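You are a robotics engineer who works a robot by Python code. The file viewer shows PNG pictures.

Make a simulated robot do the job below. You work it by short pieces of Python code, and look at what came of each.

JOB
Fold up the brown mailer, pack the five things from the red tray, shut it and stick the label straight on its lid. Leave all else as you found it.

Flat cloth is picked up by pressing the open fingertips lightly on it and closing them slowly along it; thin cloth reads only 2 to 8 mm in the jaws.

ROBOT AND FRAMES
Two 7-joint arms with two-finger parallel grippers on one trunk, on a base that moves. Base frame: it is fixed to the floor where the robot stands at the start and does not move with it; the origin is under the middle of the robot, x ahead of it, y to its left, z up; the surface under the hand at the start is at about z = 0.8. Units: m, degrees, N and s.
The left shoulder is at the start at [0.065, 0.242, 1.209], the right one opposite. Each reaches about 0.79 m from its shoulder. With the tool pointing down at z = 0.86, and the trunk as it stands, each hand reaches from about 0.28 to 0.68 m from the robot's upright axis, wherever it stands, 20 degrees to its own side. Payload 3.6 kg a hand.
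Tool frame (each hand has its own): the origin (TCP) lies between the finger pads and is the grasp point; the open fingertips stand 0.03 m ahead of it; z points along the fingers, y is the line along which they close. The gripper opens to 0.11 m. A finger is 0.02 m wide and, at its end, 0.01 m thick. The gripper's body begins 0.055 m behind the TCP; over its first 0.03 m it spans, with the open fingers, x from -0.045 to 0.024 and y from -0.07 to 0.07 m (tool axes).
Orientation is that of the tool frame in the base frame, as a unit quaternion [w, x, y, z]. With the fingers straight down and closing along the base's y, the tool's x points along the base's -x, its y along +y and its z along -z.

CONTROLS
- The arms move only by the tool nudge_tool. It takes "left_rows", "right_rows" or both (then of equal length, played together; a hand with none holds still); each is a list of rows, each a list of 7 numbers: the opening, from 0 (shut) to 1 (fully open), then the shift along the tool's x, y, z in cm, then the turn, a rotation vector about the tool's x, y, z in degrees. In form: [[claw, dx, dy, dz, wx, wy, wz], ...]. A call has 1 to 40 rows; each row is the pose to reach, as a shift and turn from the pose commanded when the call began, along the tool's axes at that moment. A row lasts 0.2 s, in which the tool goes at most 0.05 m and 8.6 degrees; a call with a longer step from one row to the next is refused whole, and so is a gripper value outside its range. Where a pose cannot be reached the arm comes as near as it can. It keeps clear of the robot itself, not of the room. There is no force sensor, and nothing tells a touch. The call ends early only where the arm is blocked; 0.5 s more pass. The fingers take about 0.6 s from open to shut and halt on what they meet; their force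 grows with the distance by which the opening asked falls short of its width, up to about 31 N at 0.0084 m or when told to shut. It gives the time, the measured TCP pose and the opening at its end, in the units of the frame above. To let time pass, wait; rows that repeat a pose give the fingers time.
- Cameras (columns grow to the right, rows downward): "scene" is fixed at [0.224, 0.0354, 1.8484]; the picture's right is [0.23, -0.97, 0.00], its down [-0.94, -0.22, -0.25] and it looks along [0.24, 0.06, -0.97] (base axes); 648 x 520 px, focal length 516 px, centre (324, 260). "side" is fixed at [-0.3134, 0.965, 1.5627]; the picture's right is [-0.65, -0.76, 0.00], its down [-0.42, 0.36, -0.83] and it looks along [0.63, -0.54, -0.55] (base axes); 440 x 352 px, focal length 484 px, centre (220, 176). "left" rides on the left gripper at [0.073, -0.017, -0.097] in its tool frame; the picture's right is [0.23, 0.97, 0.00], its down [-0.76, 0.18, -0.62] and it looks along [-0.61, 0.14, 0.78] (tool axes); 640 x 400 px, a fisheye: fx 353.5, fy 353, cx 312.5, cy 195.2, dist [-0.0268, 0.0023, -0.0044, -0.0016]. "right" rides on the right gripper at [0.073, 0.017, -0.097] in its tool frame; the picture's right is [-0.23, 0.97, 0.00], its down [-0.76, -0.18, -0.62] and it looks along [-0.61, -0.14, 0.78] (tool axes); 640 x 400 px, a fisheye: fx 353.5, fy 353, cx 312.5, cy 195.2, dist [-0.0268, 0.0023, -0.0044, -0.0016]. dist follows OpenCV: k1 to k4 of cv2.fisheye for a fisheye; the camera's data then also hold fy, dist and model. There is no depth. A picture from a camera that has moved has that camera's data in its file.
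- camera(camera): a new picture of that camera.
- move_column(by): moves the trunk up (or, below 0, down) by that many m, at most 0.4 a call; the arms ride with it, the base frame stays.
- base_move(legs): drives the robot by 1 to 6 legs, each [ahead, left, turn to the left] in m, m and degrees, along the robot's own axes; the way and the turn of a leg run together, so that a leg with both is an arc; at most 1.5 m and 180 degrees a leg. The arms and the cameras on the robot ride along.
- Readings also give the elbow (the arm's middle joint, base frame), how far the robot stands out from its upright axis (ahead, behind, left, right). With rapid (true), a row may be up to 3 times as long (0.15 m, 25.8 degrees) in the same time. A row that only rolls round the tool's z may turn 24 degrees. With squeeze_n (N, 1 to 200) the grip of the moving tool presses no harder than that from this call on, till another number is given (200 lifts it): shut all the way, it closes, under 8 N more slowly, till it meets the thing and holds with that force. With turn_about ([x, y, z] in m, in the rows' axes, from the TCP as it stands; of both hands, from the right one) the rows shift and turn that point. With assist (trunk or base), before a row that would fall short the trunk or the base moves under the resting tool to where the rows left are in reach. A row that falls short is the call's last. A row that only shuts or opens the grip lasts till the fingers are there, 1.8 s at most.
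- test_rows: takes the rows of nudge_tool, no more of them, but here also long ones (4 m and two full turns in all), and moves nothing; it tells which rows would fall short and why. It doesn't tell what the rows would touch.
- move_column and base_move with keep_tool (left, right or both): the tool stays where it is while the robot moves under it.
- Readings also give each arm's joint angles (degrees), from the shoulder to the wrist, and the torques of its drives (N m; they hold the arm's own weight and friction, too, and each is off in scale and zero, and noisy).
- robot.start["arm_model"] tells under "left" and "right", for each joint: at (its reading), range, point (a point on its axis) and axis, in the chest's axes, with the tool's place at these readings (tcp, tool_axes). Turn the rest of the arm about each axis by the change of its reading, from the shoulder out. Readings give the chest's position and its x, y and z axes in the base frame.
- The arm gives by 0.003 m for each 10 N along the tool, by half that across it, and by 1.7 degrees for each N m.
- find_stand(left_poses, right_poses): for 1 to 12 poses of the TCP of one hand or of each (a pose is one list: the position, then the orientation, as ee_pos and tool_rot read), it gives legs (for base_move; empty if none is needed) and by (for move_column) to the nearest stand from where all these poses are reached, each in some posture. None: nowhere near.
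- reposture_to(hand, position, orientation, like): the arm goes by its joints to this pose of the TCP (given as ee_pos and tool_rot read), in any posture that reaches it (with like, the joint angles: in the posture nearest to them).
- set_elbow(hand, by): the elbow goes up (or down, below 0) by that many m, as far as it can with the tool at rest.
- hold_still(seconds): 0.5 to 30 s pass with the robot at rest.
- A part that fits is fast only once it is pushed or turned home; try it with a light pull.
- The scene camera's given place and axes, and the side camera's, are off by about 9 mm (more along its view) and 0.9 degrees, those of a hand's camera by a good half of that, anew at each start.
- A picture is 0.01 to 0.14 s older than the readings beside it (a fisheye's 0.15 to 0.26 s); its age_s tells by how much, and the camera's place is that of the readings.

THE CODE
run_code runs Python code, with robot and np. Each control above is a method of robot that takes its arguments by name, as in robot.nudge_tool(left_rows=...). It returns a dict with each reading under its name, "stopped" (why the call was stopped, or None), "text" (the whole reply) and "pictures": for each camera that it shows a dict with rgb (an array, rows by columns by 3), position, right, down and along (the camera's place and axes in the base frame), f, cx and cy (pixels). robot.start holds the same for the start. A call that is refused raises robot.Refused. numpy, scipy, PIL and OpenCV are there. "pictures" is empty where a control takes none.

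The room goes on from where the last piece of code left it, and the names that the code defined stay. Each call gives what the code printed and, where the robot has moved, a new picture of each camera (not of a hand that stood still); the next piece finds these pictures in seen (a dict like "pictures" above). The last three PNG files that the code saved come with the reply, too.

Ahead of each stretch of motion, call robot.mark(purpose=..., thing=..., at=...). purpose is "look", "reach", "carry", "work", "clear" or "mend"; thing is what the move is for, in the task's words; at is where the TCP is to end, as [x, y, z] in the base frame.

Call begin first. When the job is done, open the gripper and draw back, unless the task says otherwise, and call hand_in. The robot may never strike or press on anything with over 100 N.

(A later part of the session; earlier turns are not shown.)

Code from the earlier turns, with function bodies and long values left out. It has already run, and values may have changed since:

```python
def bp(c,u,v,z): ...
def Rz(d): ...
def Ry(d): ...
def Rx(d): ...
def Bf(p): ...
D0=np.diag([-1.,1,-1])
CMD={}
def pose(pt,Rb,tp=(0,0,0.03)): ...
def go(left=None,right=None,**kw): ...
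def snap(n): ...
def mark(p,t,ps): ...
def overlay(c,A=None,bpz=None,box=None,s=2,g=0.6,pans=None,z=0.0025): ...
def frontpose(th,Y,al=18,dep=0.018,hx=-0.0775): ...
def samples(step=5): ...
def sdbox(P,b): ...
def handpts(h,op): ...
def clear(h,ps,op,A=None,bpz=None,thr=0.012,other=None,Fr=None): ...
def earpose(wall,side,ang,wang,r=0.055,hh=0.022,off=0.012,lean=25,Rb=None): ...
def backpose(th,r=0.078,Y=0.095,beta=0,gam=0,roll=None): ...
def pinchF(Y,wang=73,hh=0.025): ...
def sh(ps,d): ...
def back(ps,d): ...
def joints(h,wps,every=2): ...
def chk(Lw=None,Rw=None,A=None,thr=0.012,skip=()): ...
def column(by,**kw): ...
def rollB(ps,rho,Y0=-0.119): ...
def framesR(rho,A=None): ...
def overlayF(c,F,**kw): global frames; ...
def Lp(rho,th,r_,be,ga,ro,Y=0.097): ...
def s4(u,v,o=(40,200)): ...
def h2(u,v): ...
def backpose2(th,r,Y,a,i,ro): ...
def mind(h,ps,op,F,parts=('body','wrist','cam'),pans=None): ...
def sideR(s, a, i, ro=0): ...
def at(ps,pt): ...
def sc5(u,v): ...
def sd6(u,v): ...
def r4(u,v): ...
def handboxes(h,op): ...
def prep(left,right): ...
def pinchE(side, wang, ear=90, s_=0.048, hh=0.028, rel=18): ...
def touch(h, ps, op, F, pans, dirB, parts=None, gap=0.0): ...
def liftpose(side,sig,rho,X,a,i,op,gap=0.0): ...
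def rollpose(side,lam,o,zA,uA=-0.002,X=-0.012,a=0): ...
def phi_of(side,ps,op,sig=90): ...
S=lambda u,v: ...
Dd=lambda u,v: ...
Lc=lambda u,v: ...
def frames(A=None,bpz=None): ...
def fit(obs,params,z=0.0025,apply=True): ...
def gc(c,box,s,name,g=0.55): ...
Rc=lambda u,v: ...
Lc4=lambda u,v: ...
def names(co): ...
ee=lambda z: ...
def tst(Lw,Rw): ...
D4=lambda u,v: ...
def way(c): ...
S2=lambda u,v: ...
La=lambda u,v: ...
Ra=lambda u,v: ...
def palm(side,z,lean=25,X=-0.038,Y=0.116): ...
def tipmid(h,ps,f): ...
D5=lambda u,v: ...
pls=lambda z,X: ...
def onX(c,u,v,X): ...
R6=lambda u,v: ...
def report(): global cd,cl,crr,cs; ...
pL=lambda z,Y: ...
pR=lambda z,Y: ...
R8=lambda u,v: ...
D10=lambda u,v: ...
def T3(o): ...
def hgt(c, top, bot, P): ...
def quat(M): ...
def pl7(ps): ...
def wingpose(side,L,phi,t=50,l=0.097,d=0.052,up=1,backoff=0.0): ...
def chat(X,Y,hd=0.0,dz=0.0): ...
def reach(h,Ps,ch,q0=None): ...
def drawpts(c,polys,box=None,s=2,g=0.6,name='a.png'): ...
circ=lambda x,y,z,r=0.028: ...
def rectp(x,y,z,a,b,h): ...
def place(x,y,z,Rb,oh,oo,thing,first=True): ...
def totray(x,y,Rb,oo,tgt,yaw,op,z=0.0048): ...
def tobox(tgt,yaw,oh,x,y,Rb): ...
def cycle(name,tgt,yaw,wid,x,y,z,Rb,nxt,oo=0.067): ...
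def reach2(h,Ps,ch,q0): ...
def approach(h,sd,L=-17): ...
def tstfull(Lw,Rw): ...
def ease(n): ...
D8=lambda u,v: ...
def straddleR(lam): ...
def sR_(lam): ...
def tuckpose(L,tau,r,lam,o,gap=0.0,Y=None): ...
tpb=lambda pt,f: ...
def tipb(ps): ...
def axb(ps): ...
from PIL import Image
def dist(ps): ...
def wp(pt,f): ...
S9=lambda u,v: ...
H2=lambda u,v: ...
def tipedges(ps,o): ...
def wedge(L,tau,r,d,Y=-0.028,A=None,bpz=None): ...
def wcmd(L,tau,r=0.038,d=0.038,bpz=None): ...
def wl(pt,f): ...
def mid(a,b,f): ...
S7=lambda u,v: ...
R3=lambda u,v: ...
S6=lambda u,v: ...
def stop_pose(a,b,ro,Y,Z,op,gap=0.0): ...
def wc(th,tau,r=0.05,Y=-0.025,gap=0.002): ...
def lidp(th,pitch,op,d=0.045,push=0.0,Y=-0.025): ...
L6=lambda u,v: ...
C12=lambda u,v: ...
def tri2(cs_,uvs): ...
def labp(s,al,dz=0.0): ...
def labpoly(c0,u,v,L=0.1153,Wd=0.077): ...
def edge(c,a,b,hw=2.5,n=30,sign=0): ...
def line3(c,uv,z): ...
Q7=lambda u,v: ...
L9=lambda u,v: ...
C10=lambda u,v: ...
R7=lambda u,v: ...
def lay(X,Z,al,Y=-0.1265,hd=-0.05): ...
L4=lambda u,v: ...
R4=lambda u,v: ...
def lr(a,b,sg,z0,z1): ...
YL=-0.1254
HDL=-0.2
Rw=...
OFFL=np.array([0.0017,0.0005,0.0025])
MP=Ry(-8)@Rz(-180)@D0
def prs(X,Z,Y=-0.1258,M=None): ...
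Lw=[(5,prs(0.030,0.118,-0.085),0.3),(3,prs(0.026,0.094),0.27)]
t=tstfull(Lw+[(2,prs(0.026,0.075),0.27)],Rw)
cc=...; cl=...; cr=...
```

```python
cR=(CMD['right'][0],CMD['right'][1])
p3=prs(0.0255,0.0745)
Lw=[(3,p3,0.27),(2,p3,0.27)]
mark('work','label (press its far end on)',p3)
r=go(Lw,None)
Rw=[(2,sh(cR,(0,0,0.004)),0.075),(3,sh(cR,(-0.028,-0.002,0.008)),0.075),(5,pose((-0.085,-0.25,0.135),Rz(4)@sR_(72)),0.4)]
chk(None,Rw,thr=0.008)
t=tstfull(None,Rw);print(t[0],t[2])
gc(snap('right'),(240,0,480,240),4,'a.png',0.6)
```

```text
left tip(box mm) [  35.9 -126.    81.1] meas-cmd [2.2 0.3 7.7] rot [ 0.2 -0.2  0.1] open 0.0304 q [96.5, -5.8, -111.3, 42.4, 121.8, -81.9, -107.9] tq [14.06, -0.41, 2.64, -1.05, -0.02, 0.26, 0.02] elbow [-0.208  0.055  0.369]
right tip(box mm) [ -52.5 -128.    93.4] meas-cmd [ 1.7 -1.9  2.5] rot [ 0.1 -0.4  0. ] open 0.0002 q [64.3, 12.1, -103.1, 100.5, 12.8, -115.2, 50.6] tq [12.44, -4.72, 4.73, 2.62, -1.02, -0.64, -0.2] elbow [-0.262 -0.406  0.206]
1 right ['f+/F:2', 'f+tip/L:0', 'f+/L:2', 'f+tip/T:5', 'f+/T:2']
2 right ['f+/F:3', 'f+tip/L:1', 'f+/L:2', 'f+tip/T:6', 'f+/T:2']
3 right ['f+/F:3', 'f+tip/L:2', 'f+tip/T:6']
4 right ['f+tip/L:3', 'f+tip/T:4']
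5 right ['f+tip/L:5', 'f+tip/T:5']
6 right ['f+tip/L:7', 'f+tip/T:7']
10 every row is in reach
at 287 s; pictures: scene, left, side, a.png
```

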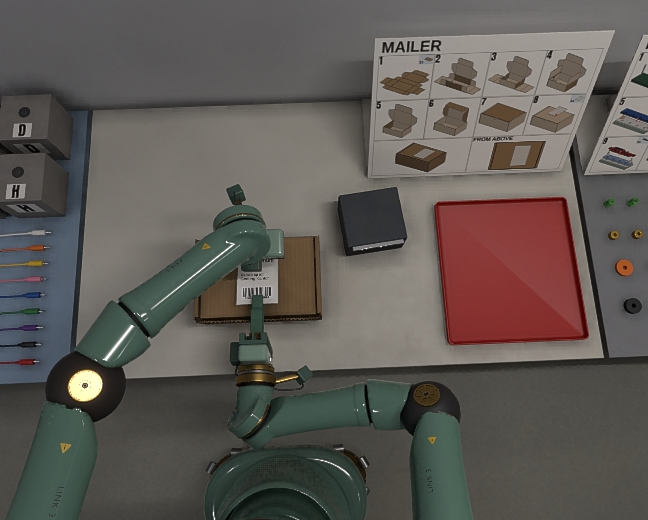

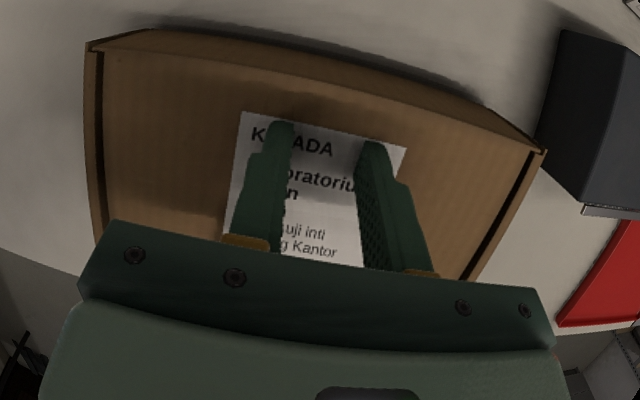

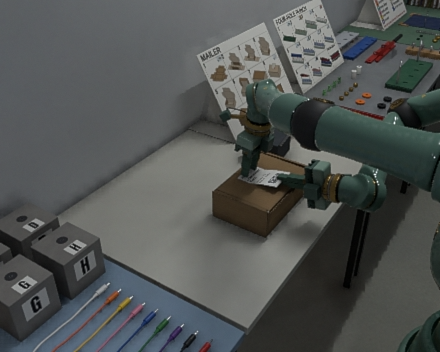

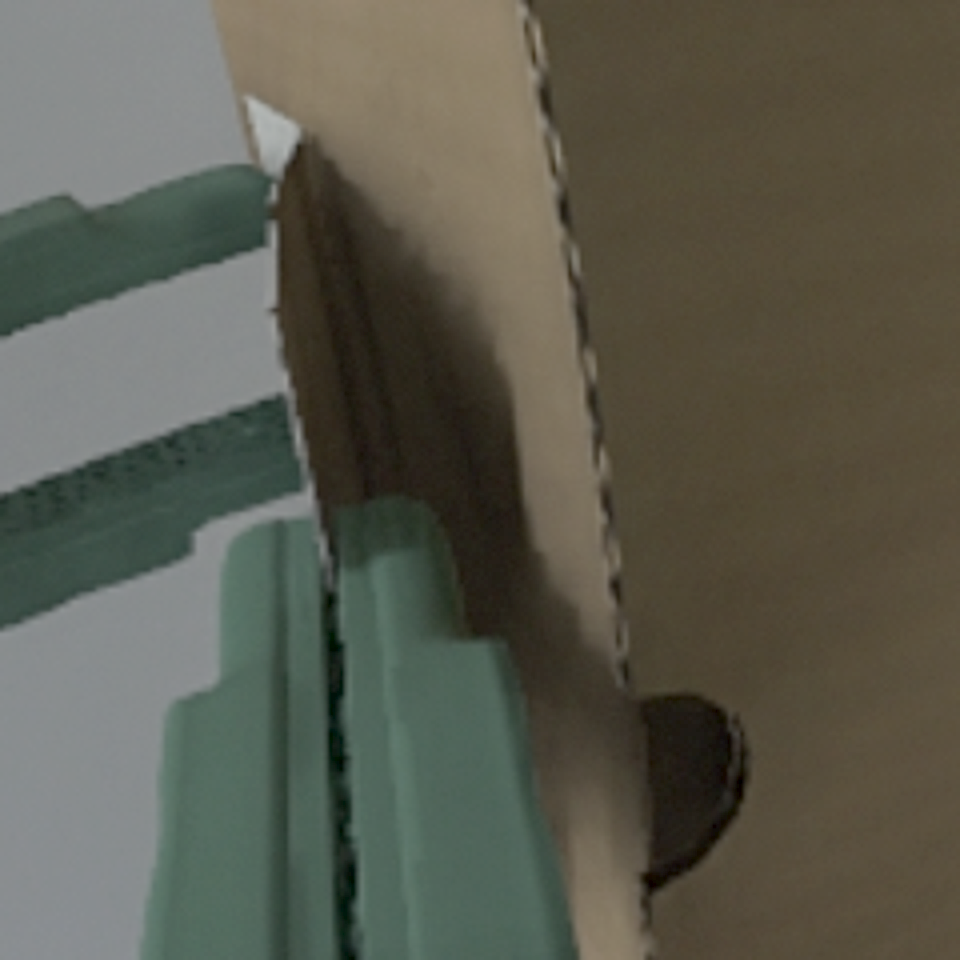

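```python
mark('clear','label',Rw[-1][1])
r=go(None,Rw)
cr=snap('right');cl=snap('left');cc=snap('scene');cs=snap('side')
gc(cc,(180,220,340,340),7,'a.png',0.7);gc(cs,(200,140,320,245),9,'b.png',0.6)
```

```text
left tip(box mm) [  35.9 -126.2   81.1] meas-cmd [2.2 0.1 7.7] rot [ 0.2 -0.2  0.1] open 0.0303 q [96.4, -5.8, -111.3, 42.2, 121.7, -81.8, -108.0] tq [14.16, -0.59, 2.7, -0.98, 0.01, 0.32, 0.06] elbow [-0.208  0.055  0.369]
right tip(box mm) [ -83.9 -250.5  137.4] meas-cmd [ 1.1 -0.5  2.4] rot [ 0.1 -0.6 -0.1] open 0.0437 q [72.7, 39.7, -105.1, 129.9, 16.6, -108.3, 44.9] tq [11.82, -0.45, 5.52, 2.12, -0.87, -0.5, -0.2] elbow [-0.286 -0.546  0.268]
at 290 s; pictures: scene, right, side, a.png, b.png
```

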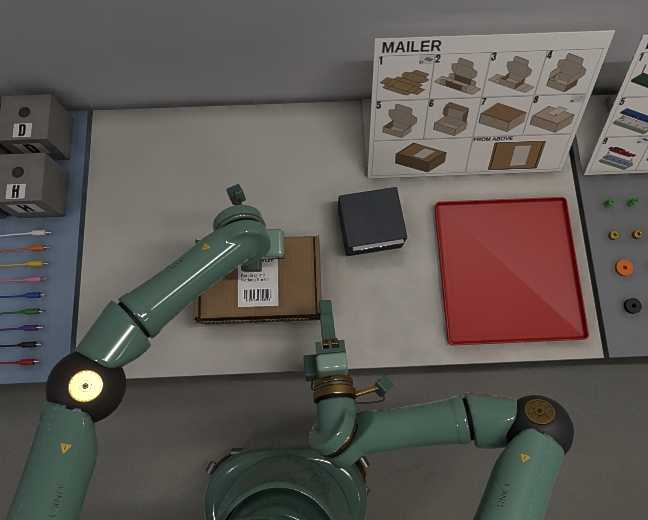

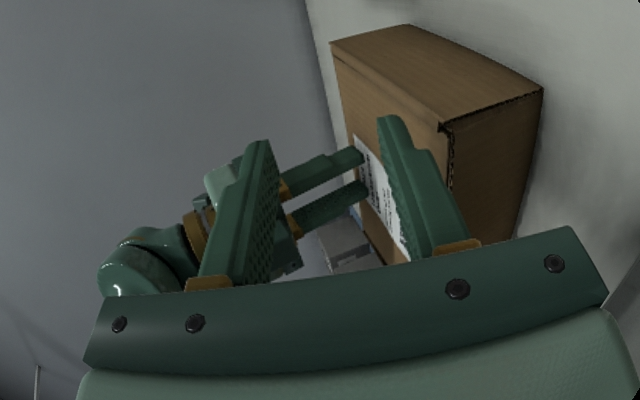

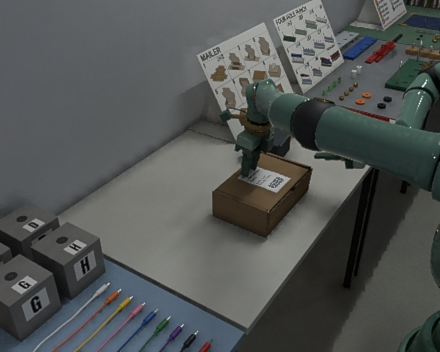

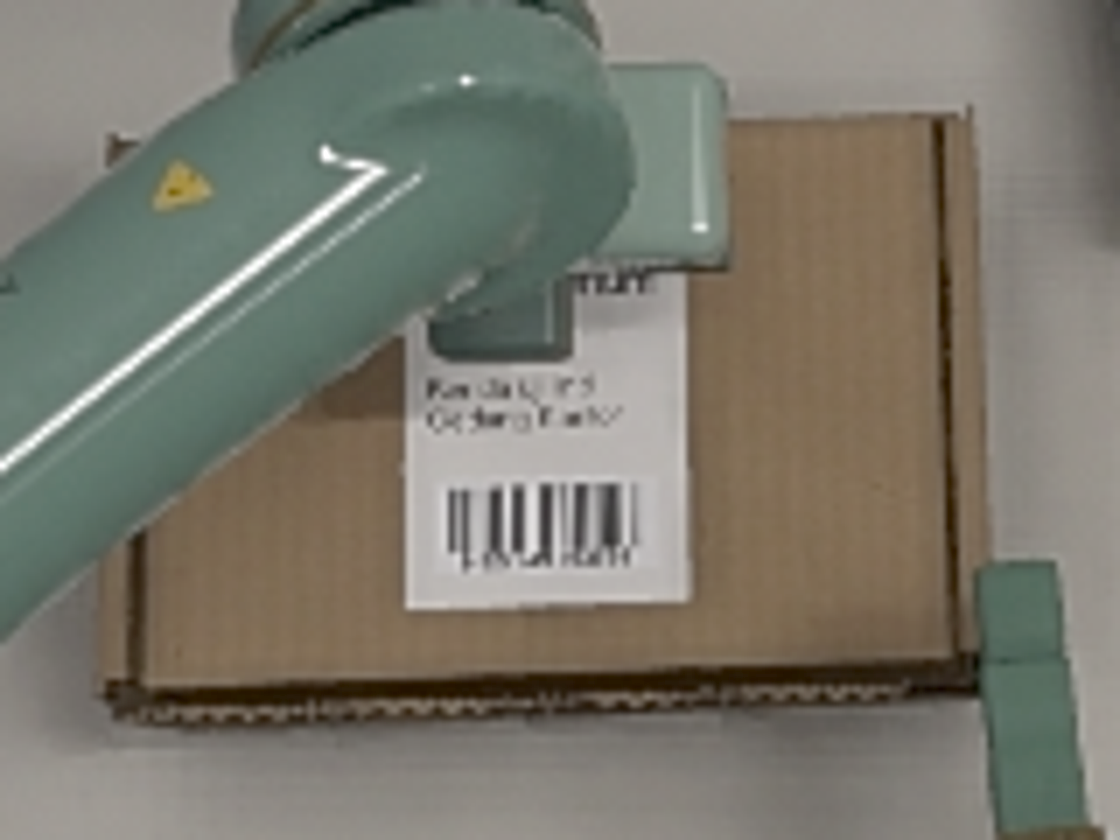

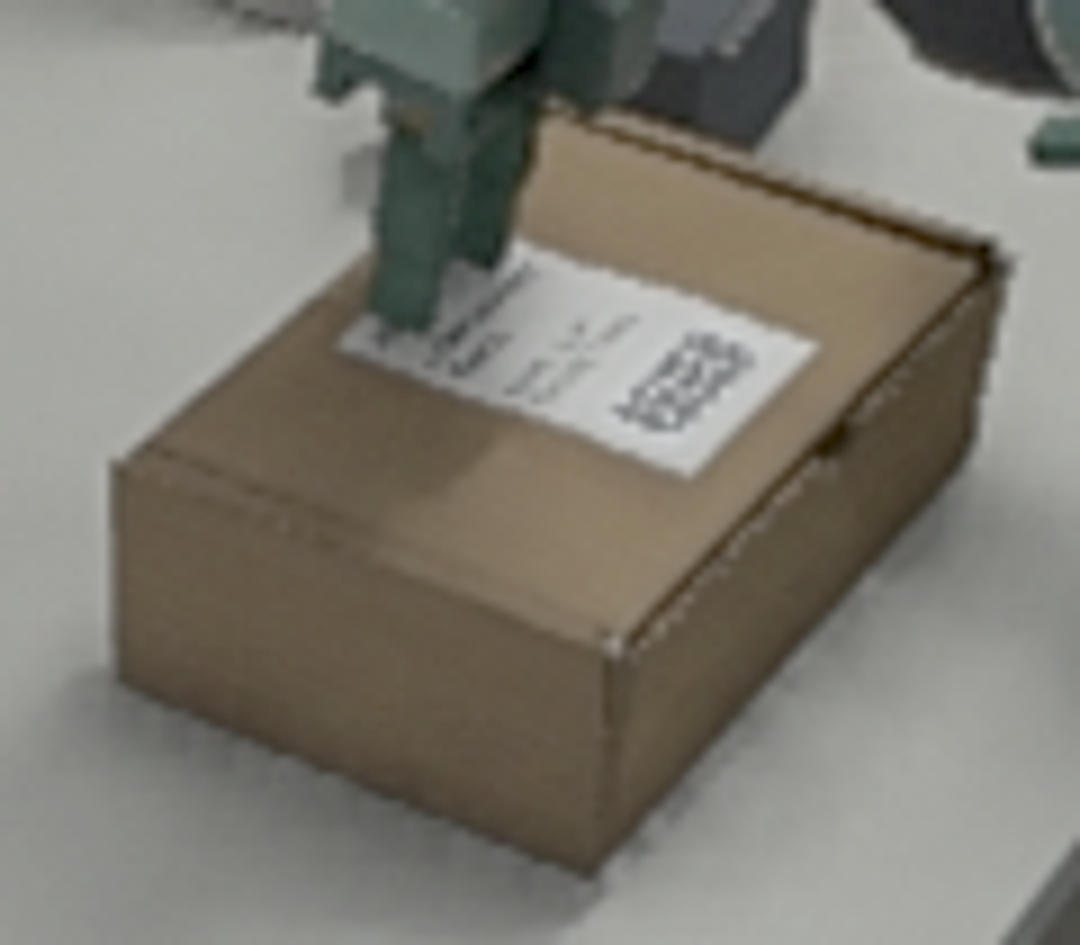

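```python
M5=Ry(-4)@Rz(-180)@D0;M2=Ry(-2)@Rz(-180)@D0
p2=prs(-0.011,0.0735,M=M5);p1=prs(-0.051,0.0725,M=M2)
Lw=[(1,prs(0.0245,0.085),0.27),(1,prs(0.008,0.091,M=M5),0.27),(1,prs(-0.010,0.085,M=M5),0.27),(2,p2,0.27),(2,p2,0.27),
    (1,prs(-0.012,0.084,M=M5),0.27),(1,prs(-0.031,0.091,M=M2),0.27),(1,prs(-0.050,0.085,M=M2),0.27),(2,p1,0.27),(1,p1,0.27)]
chk(Lw,None,thr=0.008,skip=('f+tip/L','f-tip/L'))
t=tstfull(Lw,None);print(t[0],t[2])
if t[2]=='every row is in reach':
    mark('work','label (press it on)',p1)
    r=go(Lw,None)
```

```text
13 every row is in reach
left tip(box mm) [ -38.5 -127.4   77.3] meas-cmd [ 4.2 -1.1  7. ] rot [ 0.1 -0.4  0.2] open 0.0303 q [100.6, 2.2, -112.9, 66.5, 122.8, -81.8, -93.8] tq [12.06, -0.85, 2.94, -0.87, 0.01, 0.06, -0.04] elbow [-0.204  0.1    0.387]
right tip(box mm) [ -84.1 -250.5  137.5] meas-cmd [ 0.9 -0.5  2.5] rot [ 0.1 -0.6 -0.1] open 0.0437 q [72.8, 39.7, -105.1, 130.0, 16.7, -108.4, 44.9] tq [11.33, -1.59, 5.21, 1.45, -1.02, -0.57, -0.14] elbow [-0.286 -0.546  0.268]
at 293 s; pictures: scene, left, side
```

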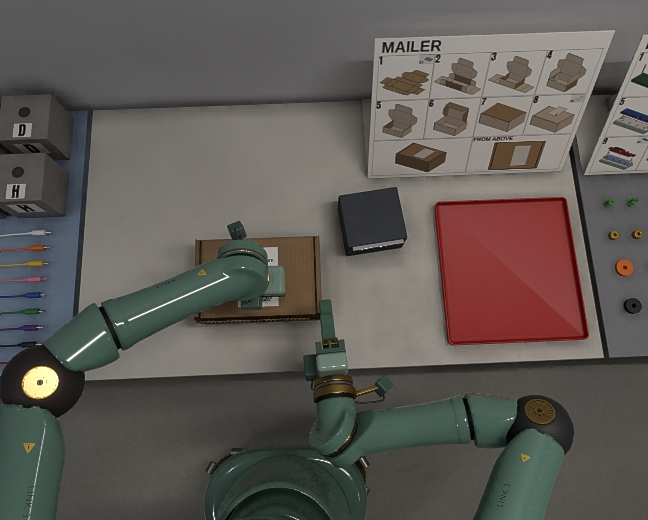

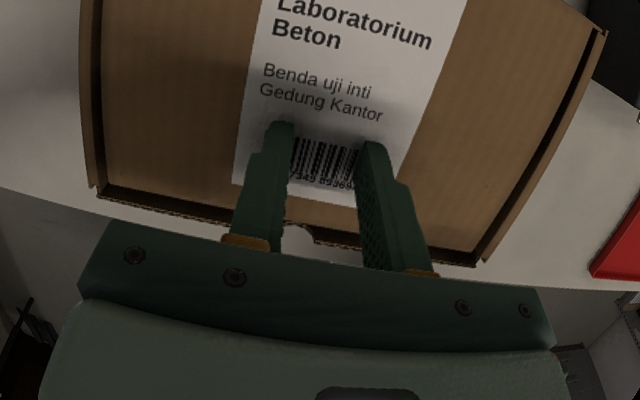

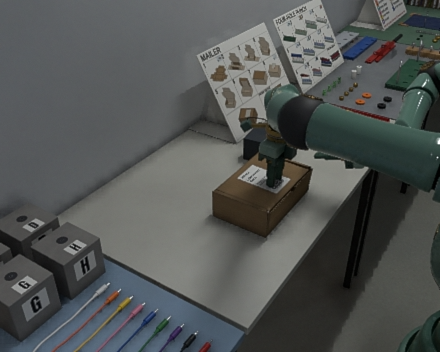

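```python
endL=pose((-0.06,0.09,0.21),Ry(-6)@Rx(-10)@Rz(-165)@D0);endR=pose((-0.06,-0.335,0.175),Rz(6)@sR_(72))
Lw=[(2,prs(-0.051,0.105,M=M2),0.27),(7,endL,1.0)]
Rw=[(8,endR,1.0)]
chk(Lw,Rw,thr=0.012)
t=tstfull(Lw,Rw);print(t[0],t[2])
if t[2]=='every row is in reach':
    mark('clear','mailer with its label',endL)
    r=go(Lw,Rw)
    cr=snap('right');cl=snap('left');cc=snap('scene');cs=snap('side')
    gc(cc,(180,220,340,340),7,'a.png',0.7);gc(cs,(200,140,320,245),9,'b.png',0.6)
    I=Image.fromarray(np.vstack([cr['rgb'],cl['rgb']])).resize((960,1200),Image.BICUBIC);Image.fromarray((255*(np.array(I)/255.)**0.65).astype(np.uint8)).save('c.png')
```

```text
1 left ['f+tip/L:1', 'f-tip/L:1']
10 every row is in reach
left tip(box mm) [-59.3  88.4 211.8] meas-cmd [ 0.7 -1.6  1.8] rot [ 0.3 -0.5  0.4] open 0.1096 q [119.3, 46.8, -111.9, 99.5, 128.6, -83.0, -92.8] tq [14.77, -2.46, 6.74, -1.69, -0.02, 0.1, 0.03] elbow [-0.296  0.323  0.464]
right tip(box mm) [ -59.3 -335.9  177.6] meas-cmd [ 0.7 -0.9  2.6] rot [-0.  -0.2  0.1] open 0.1098 q [85.4, 59.0, -109.5, 134.3, 10.8, -83.8, 35.6] tq [10.79, -1.08, 5.71, 0.8, -0.86, -0.46, -0.18] elbow [-0.338 -0.624  0.336]
at 296 s; pictures: scene, right, left, side, a.png, b.png, c.png
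```

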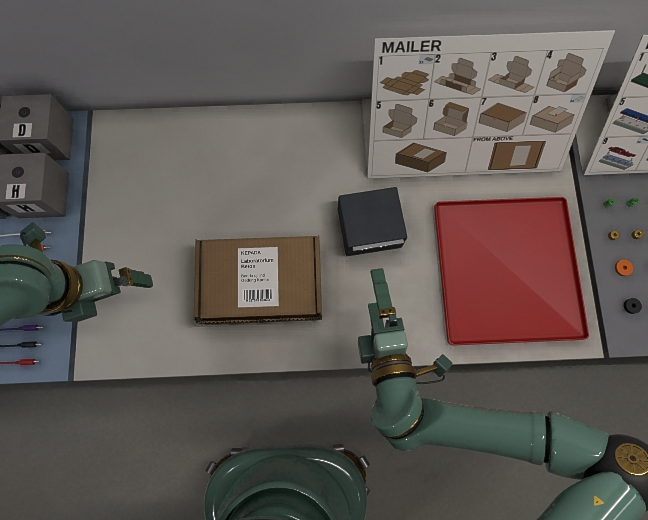

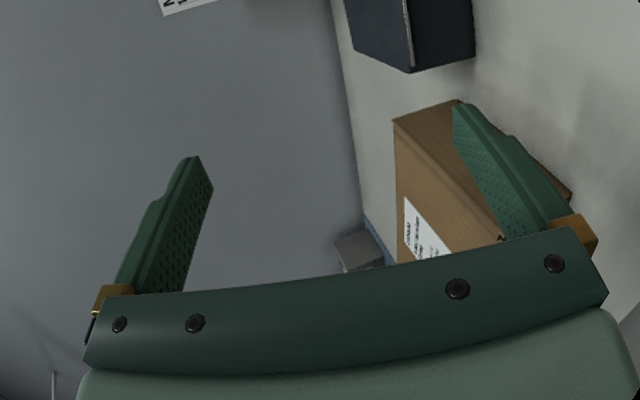

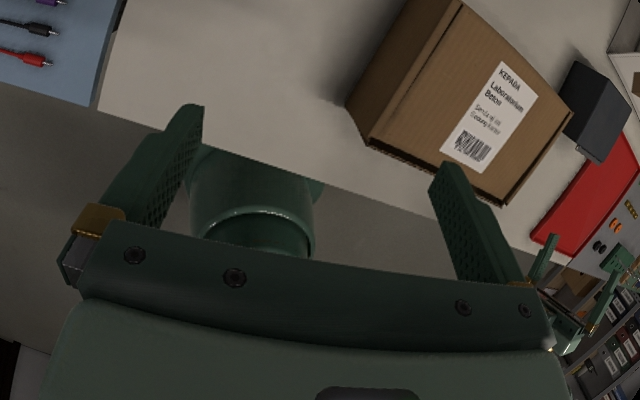

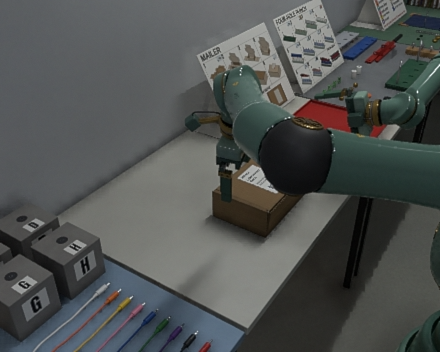

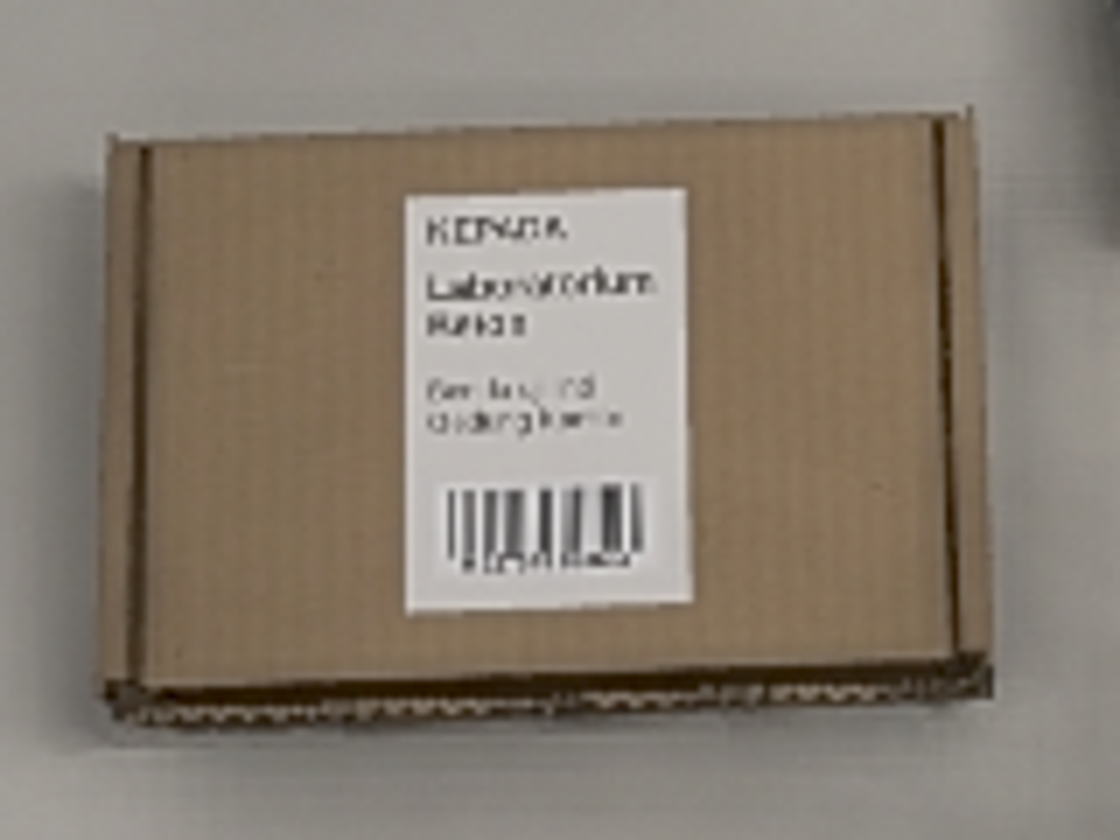

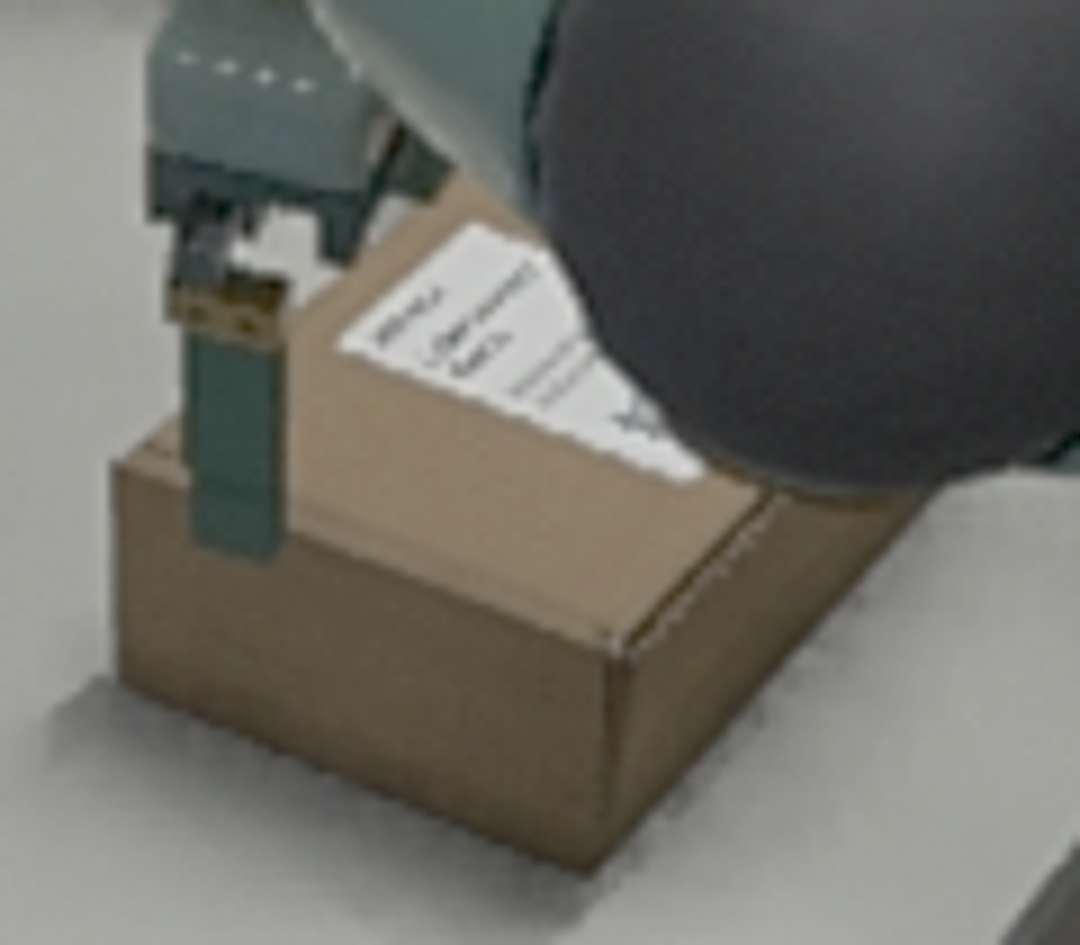

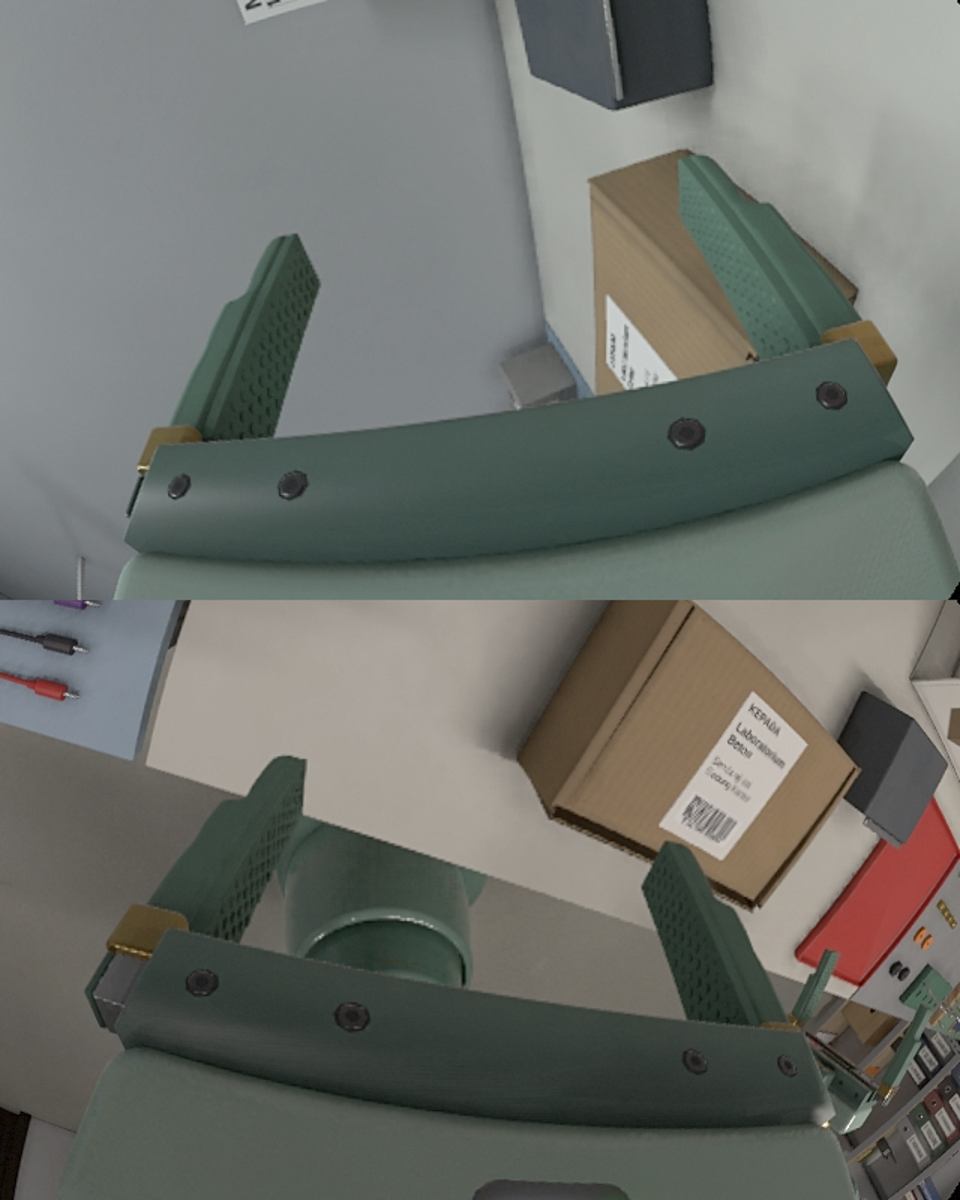

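```python
for nm,a,b,sg,z in(('lid back',(180,146),(910,113),-1,.0805),('lid front',(180,686),(920,655),-1,.077),('lid left',(154,170),(146,660),-1,.079),('lid right',(933,135),(952,630),1,.079),
   ('lab far',(418,196),(675,187),1,.080),('lab near',(420,612),(680,603),-1,.0775),('lab left',(405,210),(407,598),-1,.079),('lab right',(686,200),(693,590),1,.079)):
    print(nm,line3(cc,edge(cc,Q7(*a),Q7(*b),hw=1.6,sign=sg),z))
s0=robot.start['pictures']['scene']['rgb'];s1=cc['rgb']
d=np.abs(s0.astype(float)-s1).mean(2)
Image.fromarray(np.vstack([np.hstack([s0,s1]),np.hstack([np.repeat(np.clip(d*4,0,255)[...,None],3,2).astype(np.uint8),np.zeros_like(s0)])])).save('a.png')
gc(cl,(330,0,600,220),4,'b.png',0.6)
```

```text
lid back (array([  65.9, -126.5]), np.float64(0.12), np.float64(0.32))
lid front (array([ -85.6, -126.8]), np.float64(0.11), np.float64(0.32))
lid left (array([-11.3, -18.1]), np.float64(0.54), np.float64(0.3))
lid right (array([  -9.7, -233.7]), np.float64(0.16), np.float64(0.21))
lab far (array([  46.7, -126.8]), np.float64(0.15), np.float64(0.31))
lab near (array([ -67.8, -126.9]), np.float64(0.0), np.float64(0.31))
lab left (array([-10.8, -88.1]), np.float64(0.28), np.float64(0.01))
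lab right (array([ -11. , -164.6]), np.float64(-0.04), np.float64(0.29))
at 296 s; pictures: a.png, b.png
```

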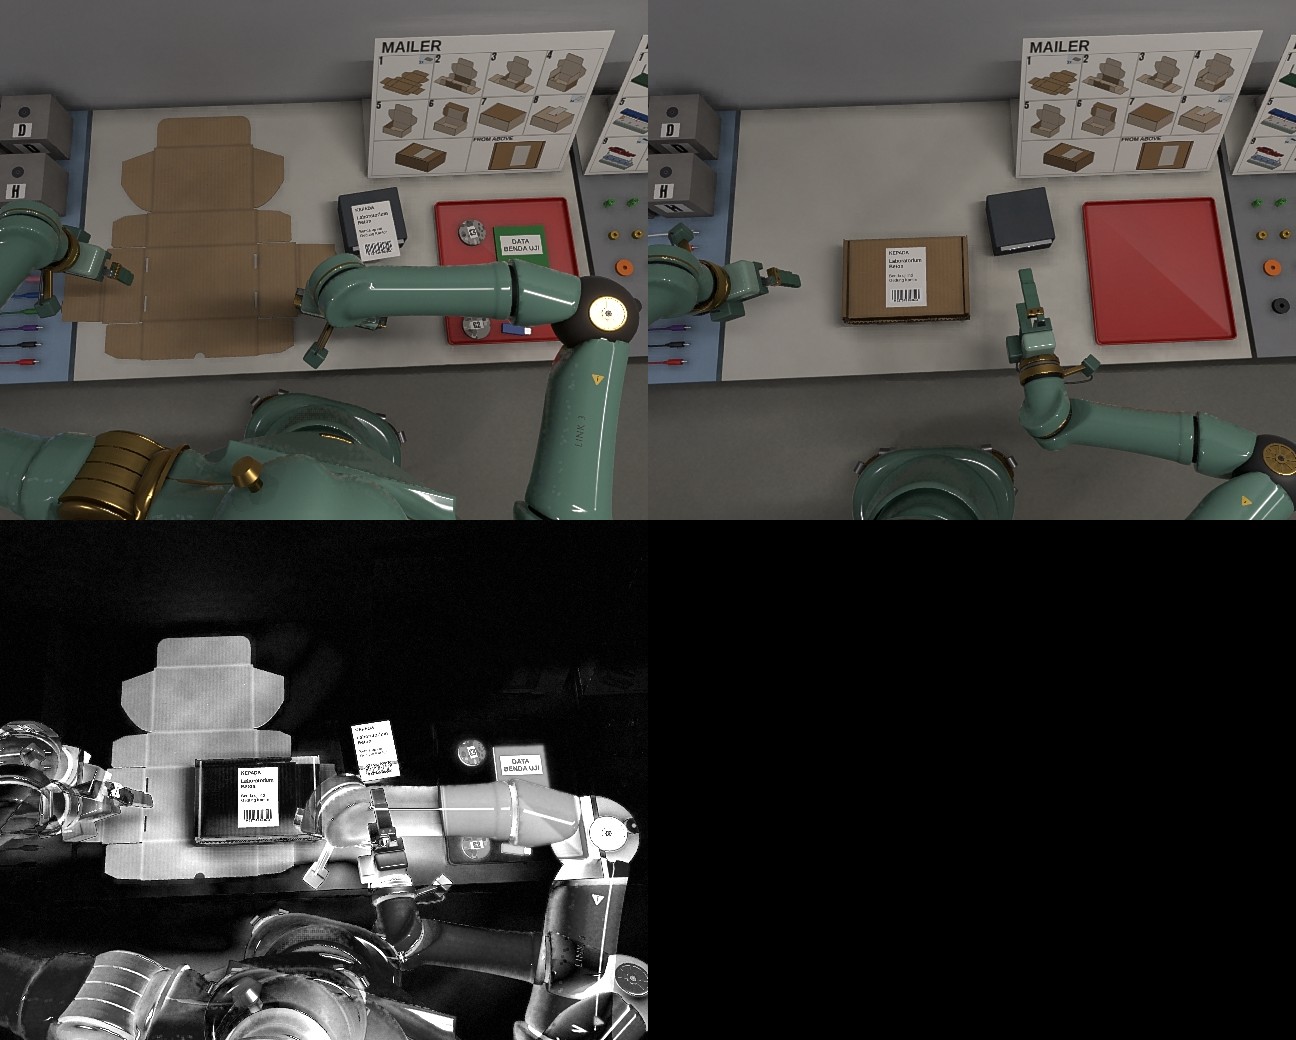

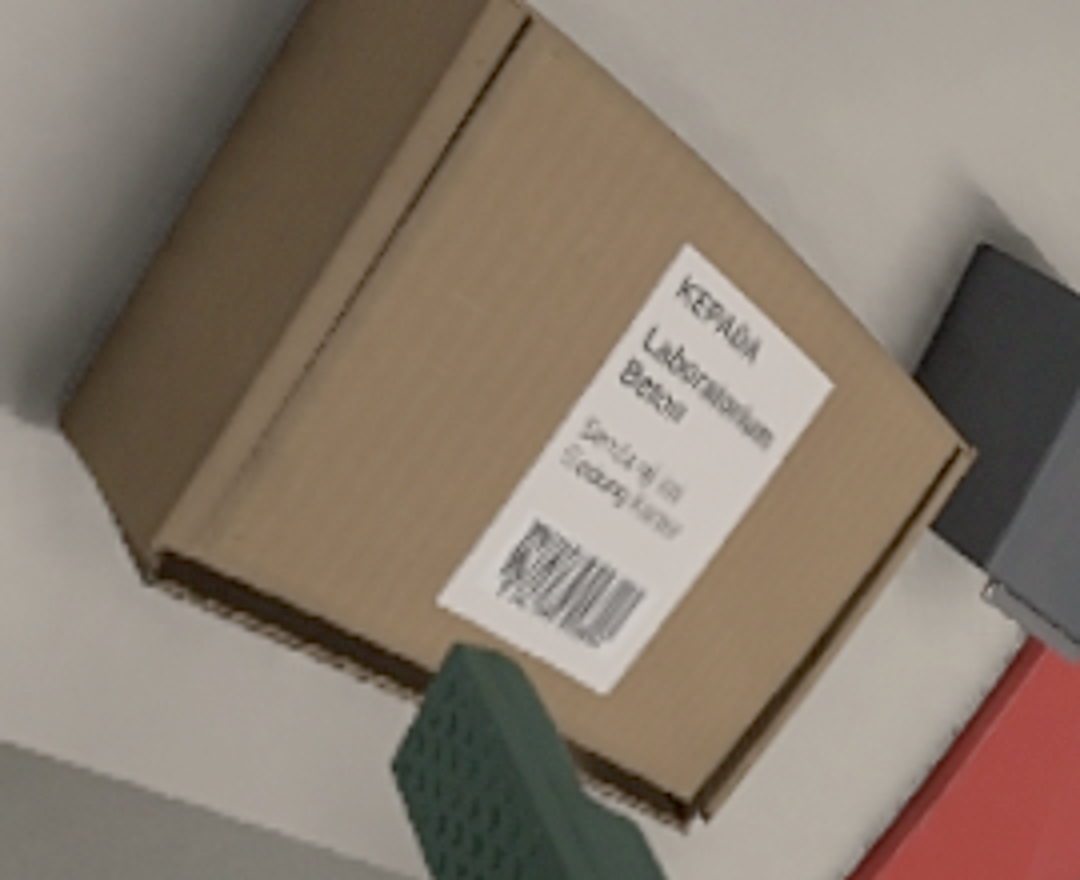

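Request:
hand_in()

```text
Handed in.
```

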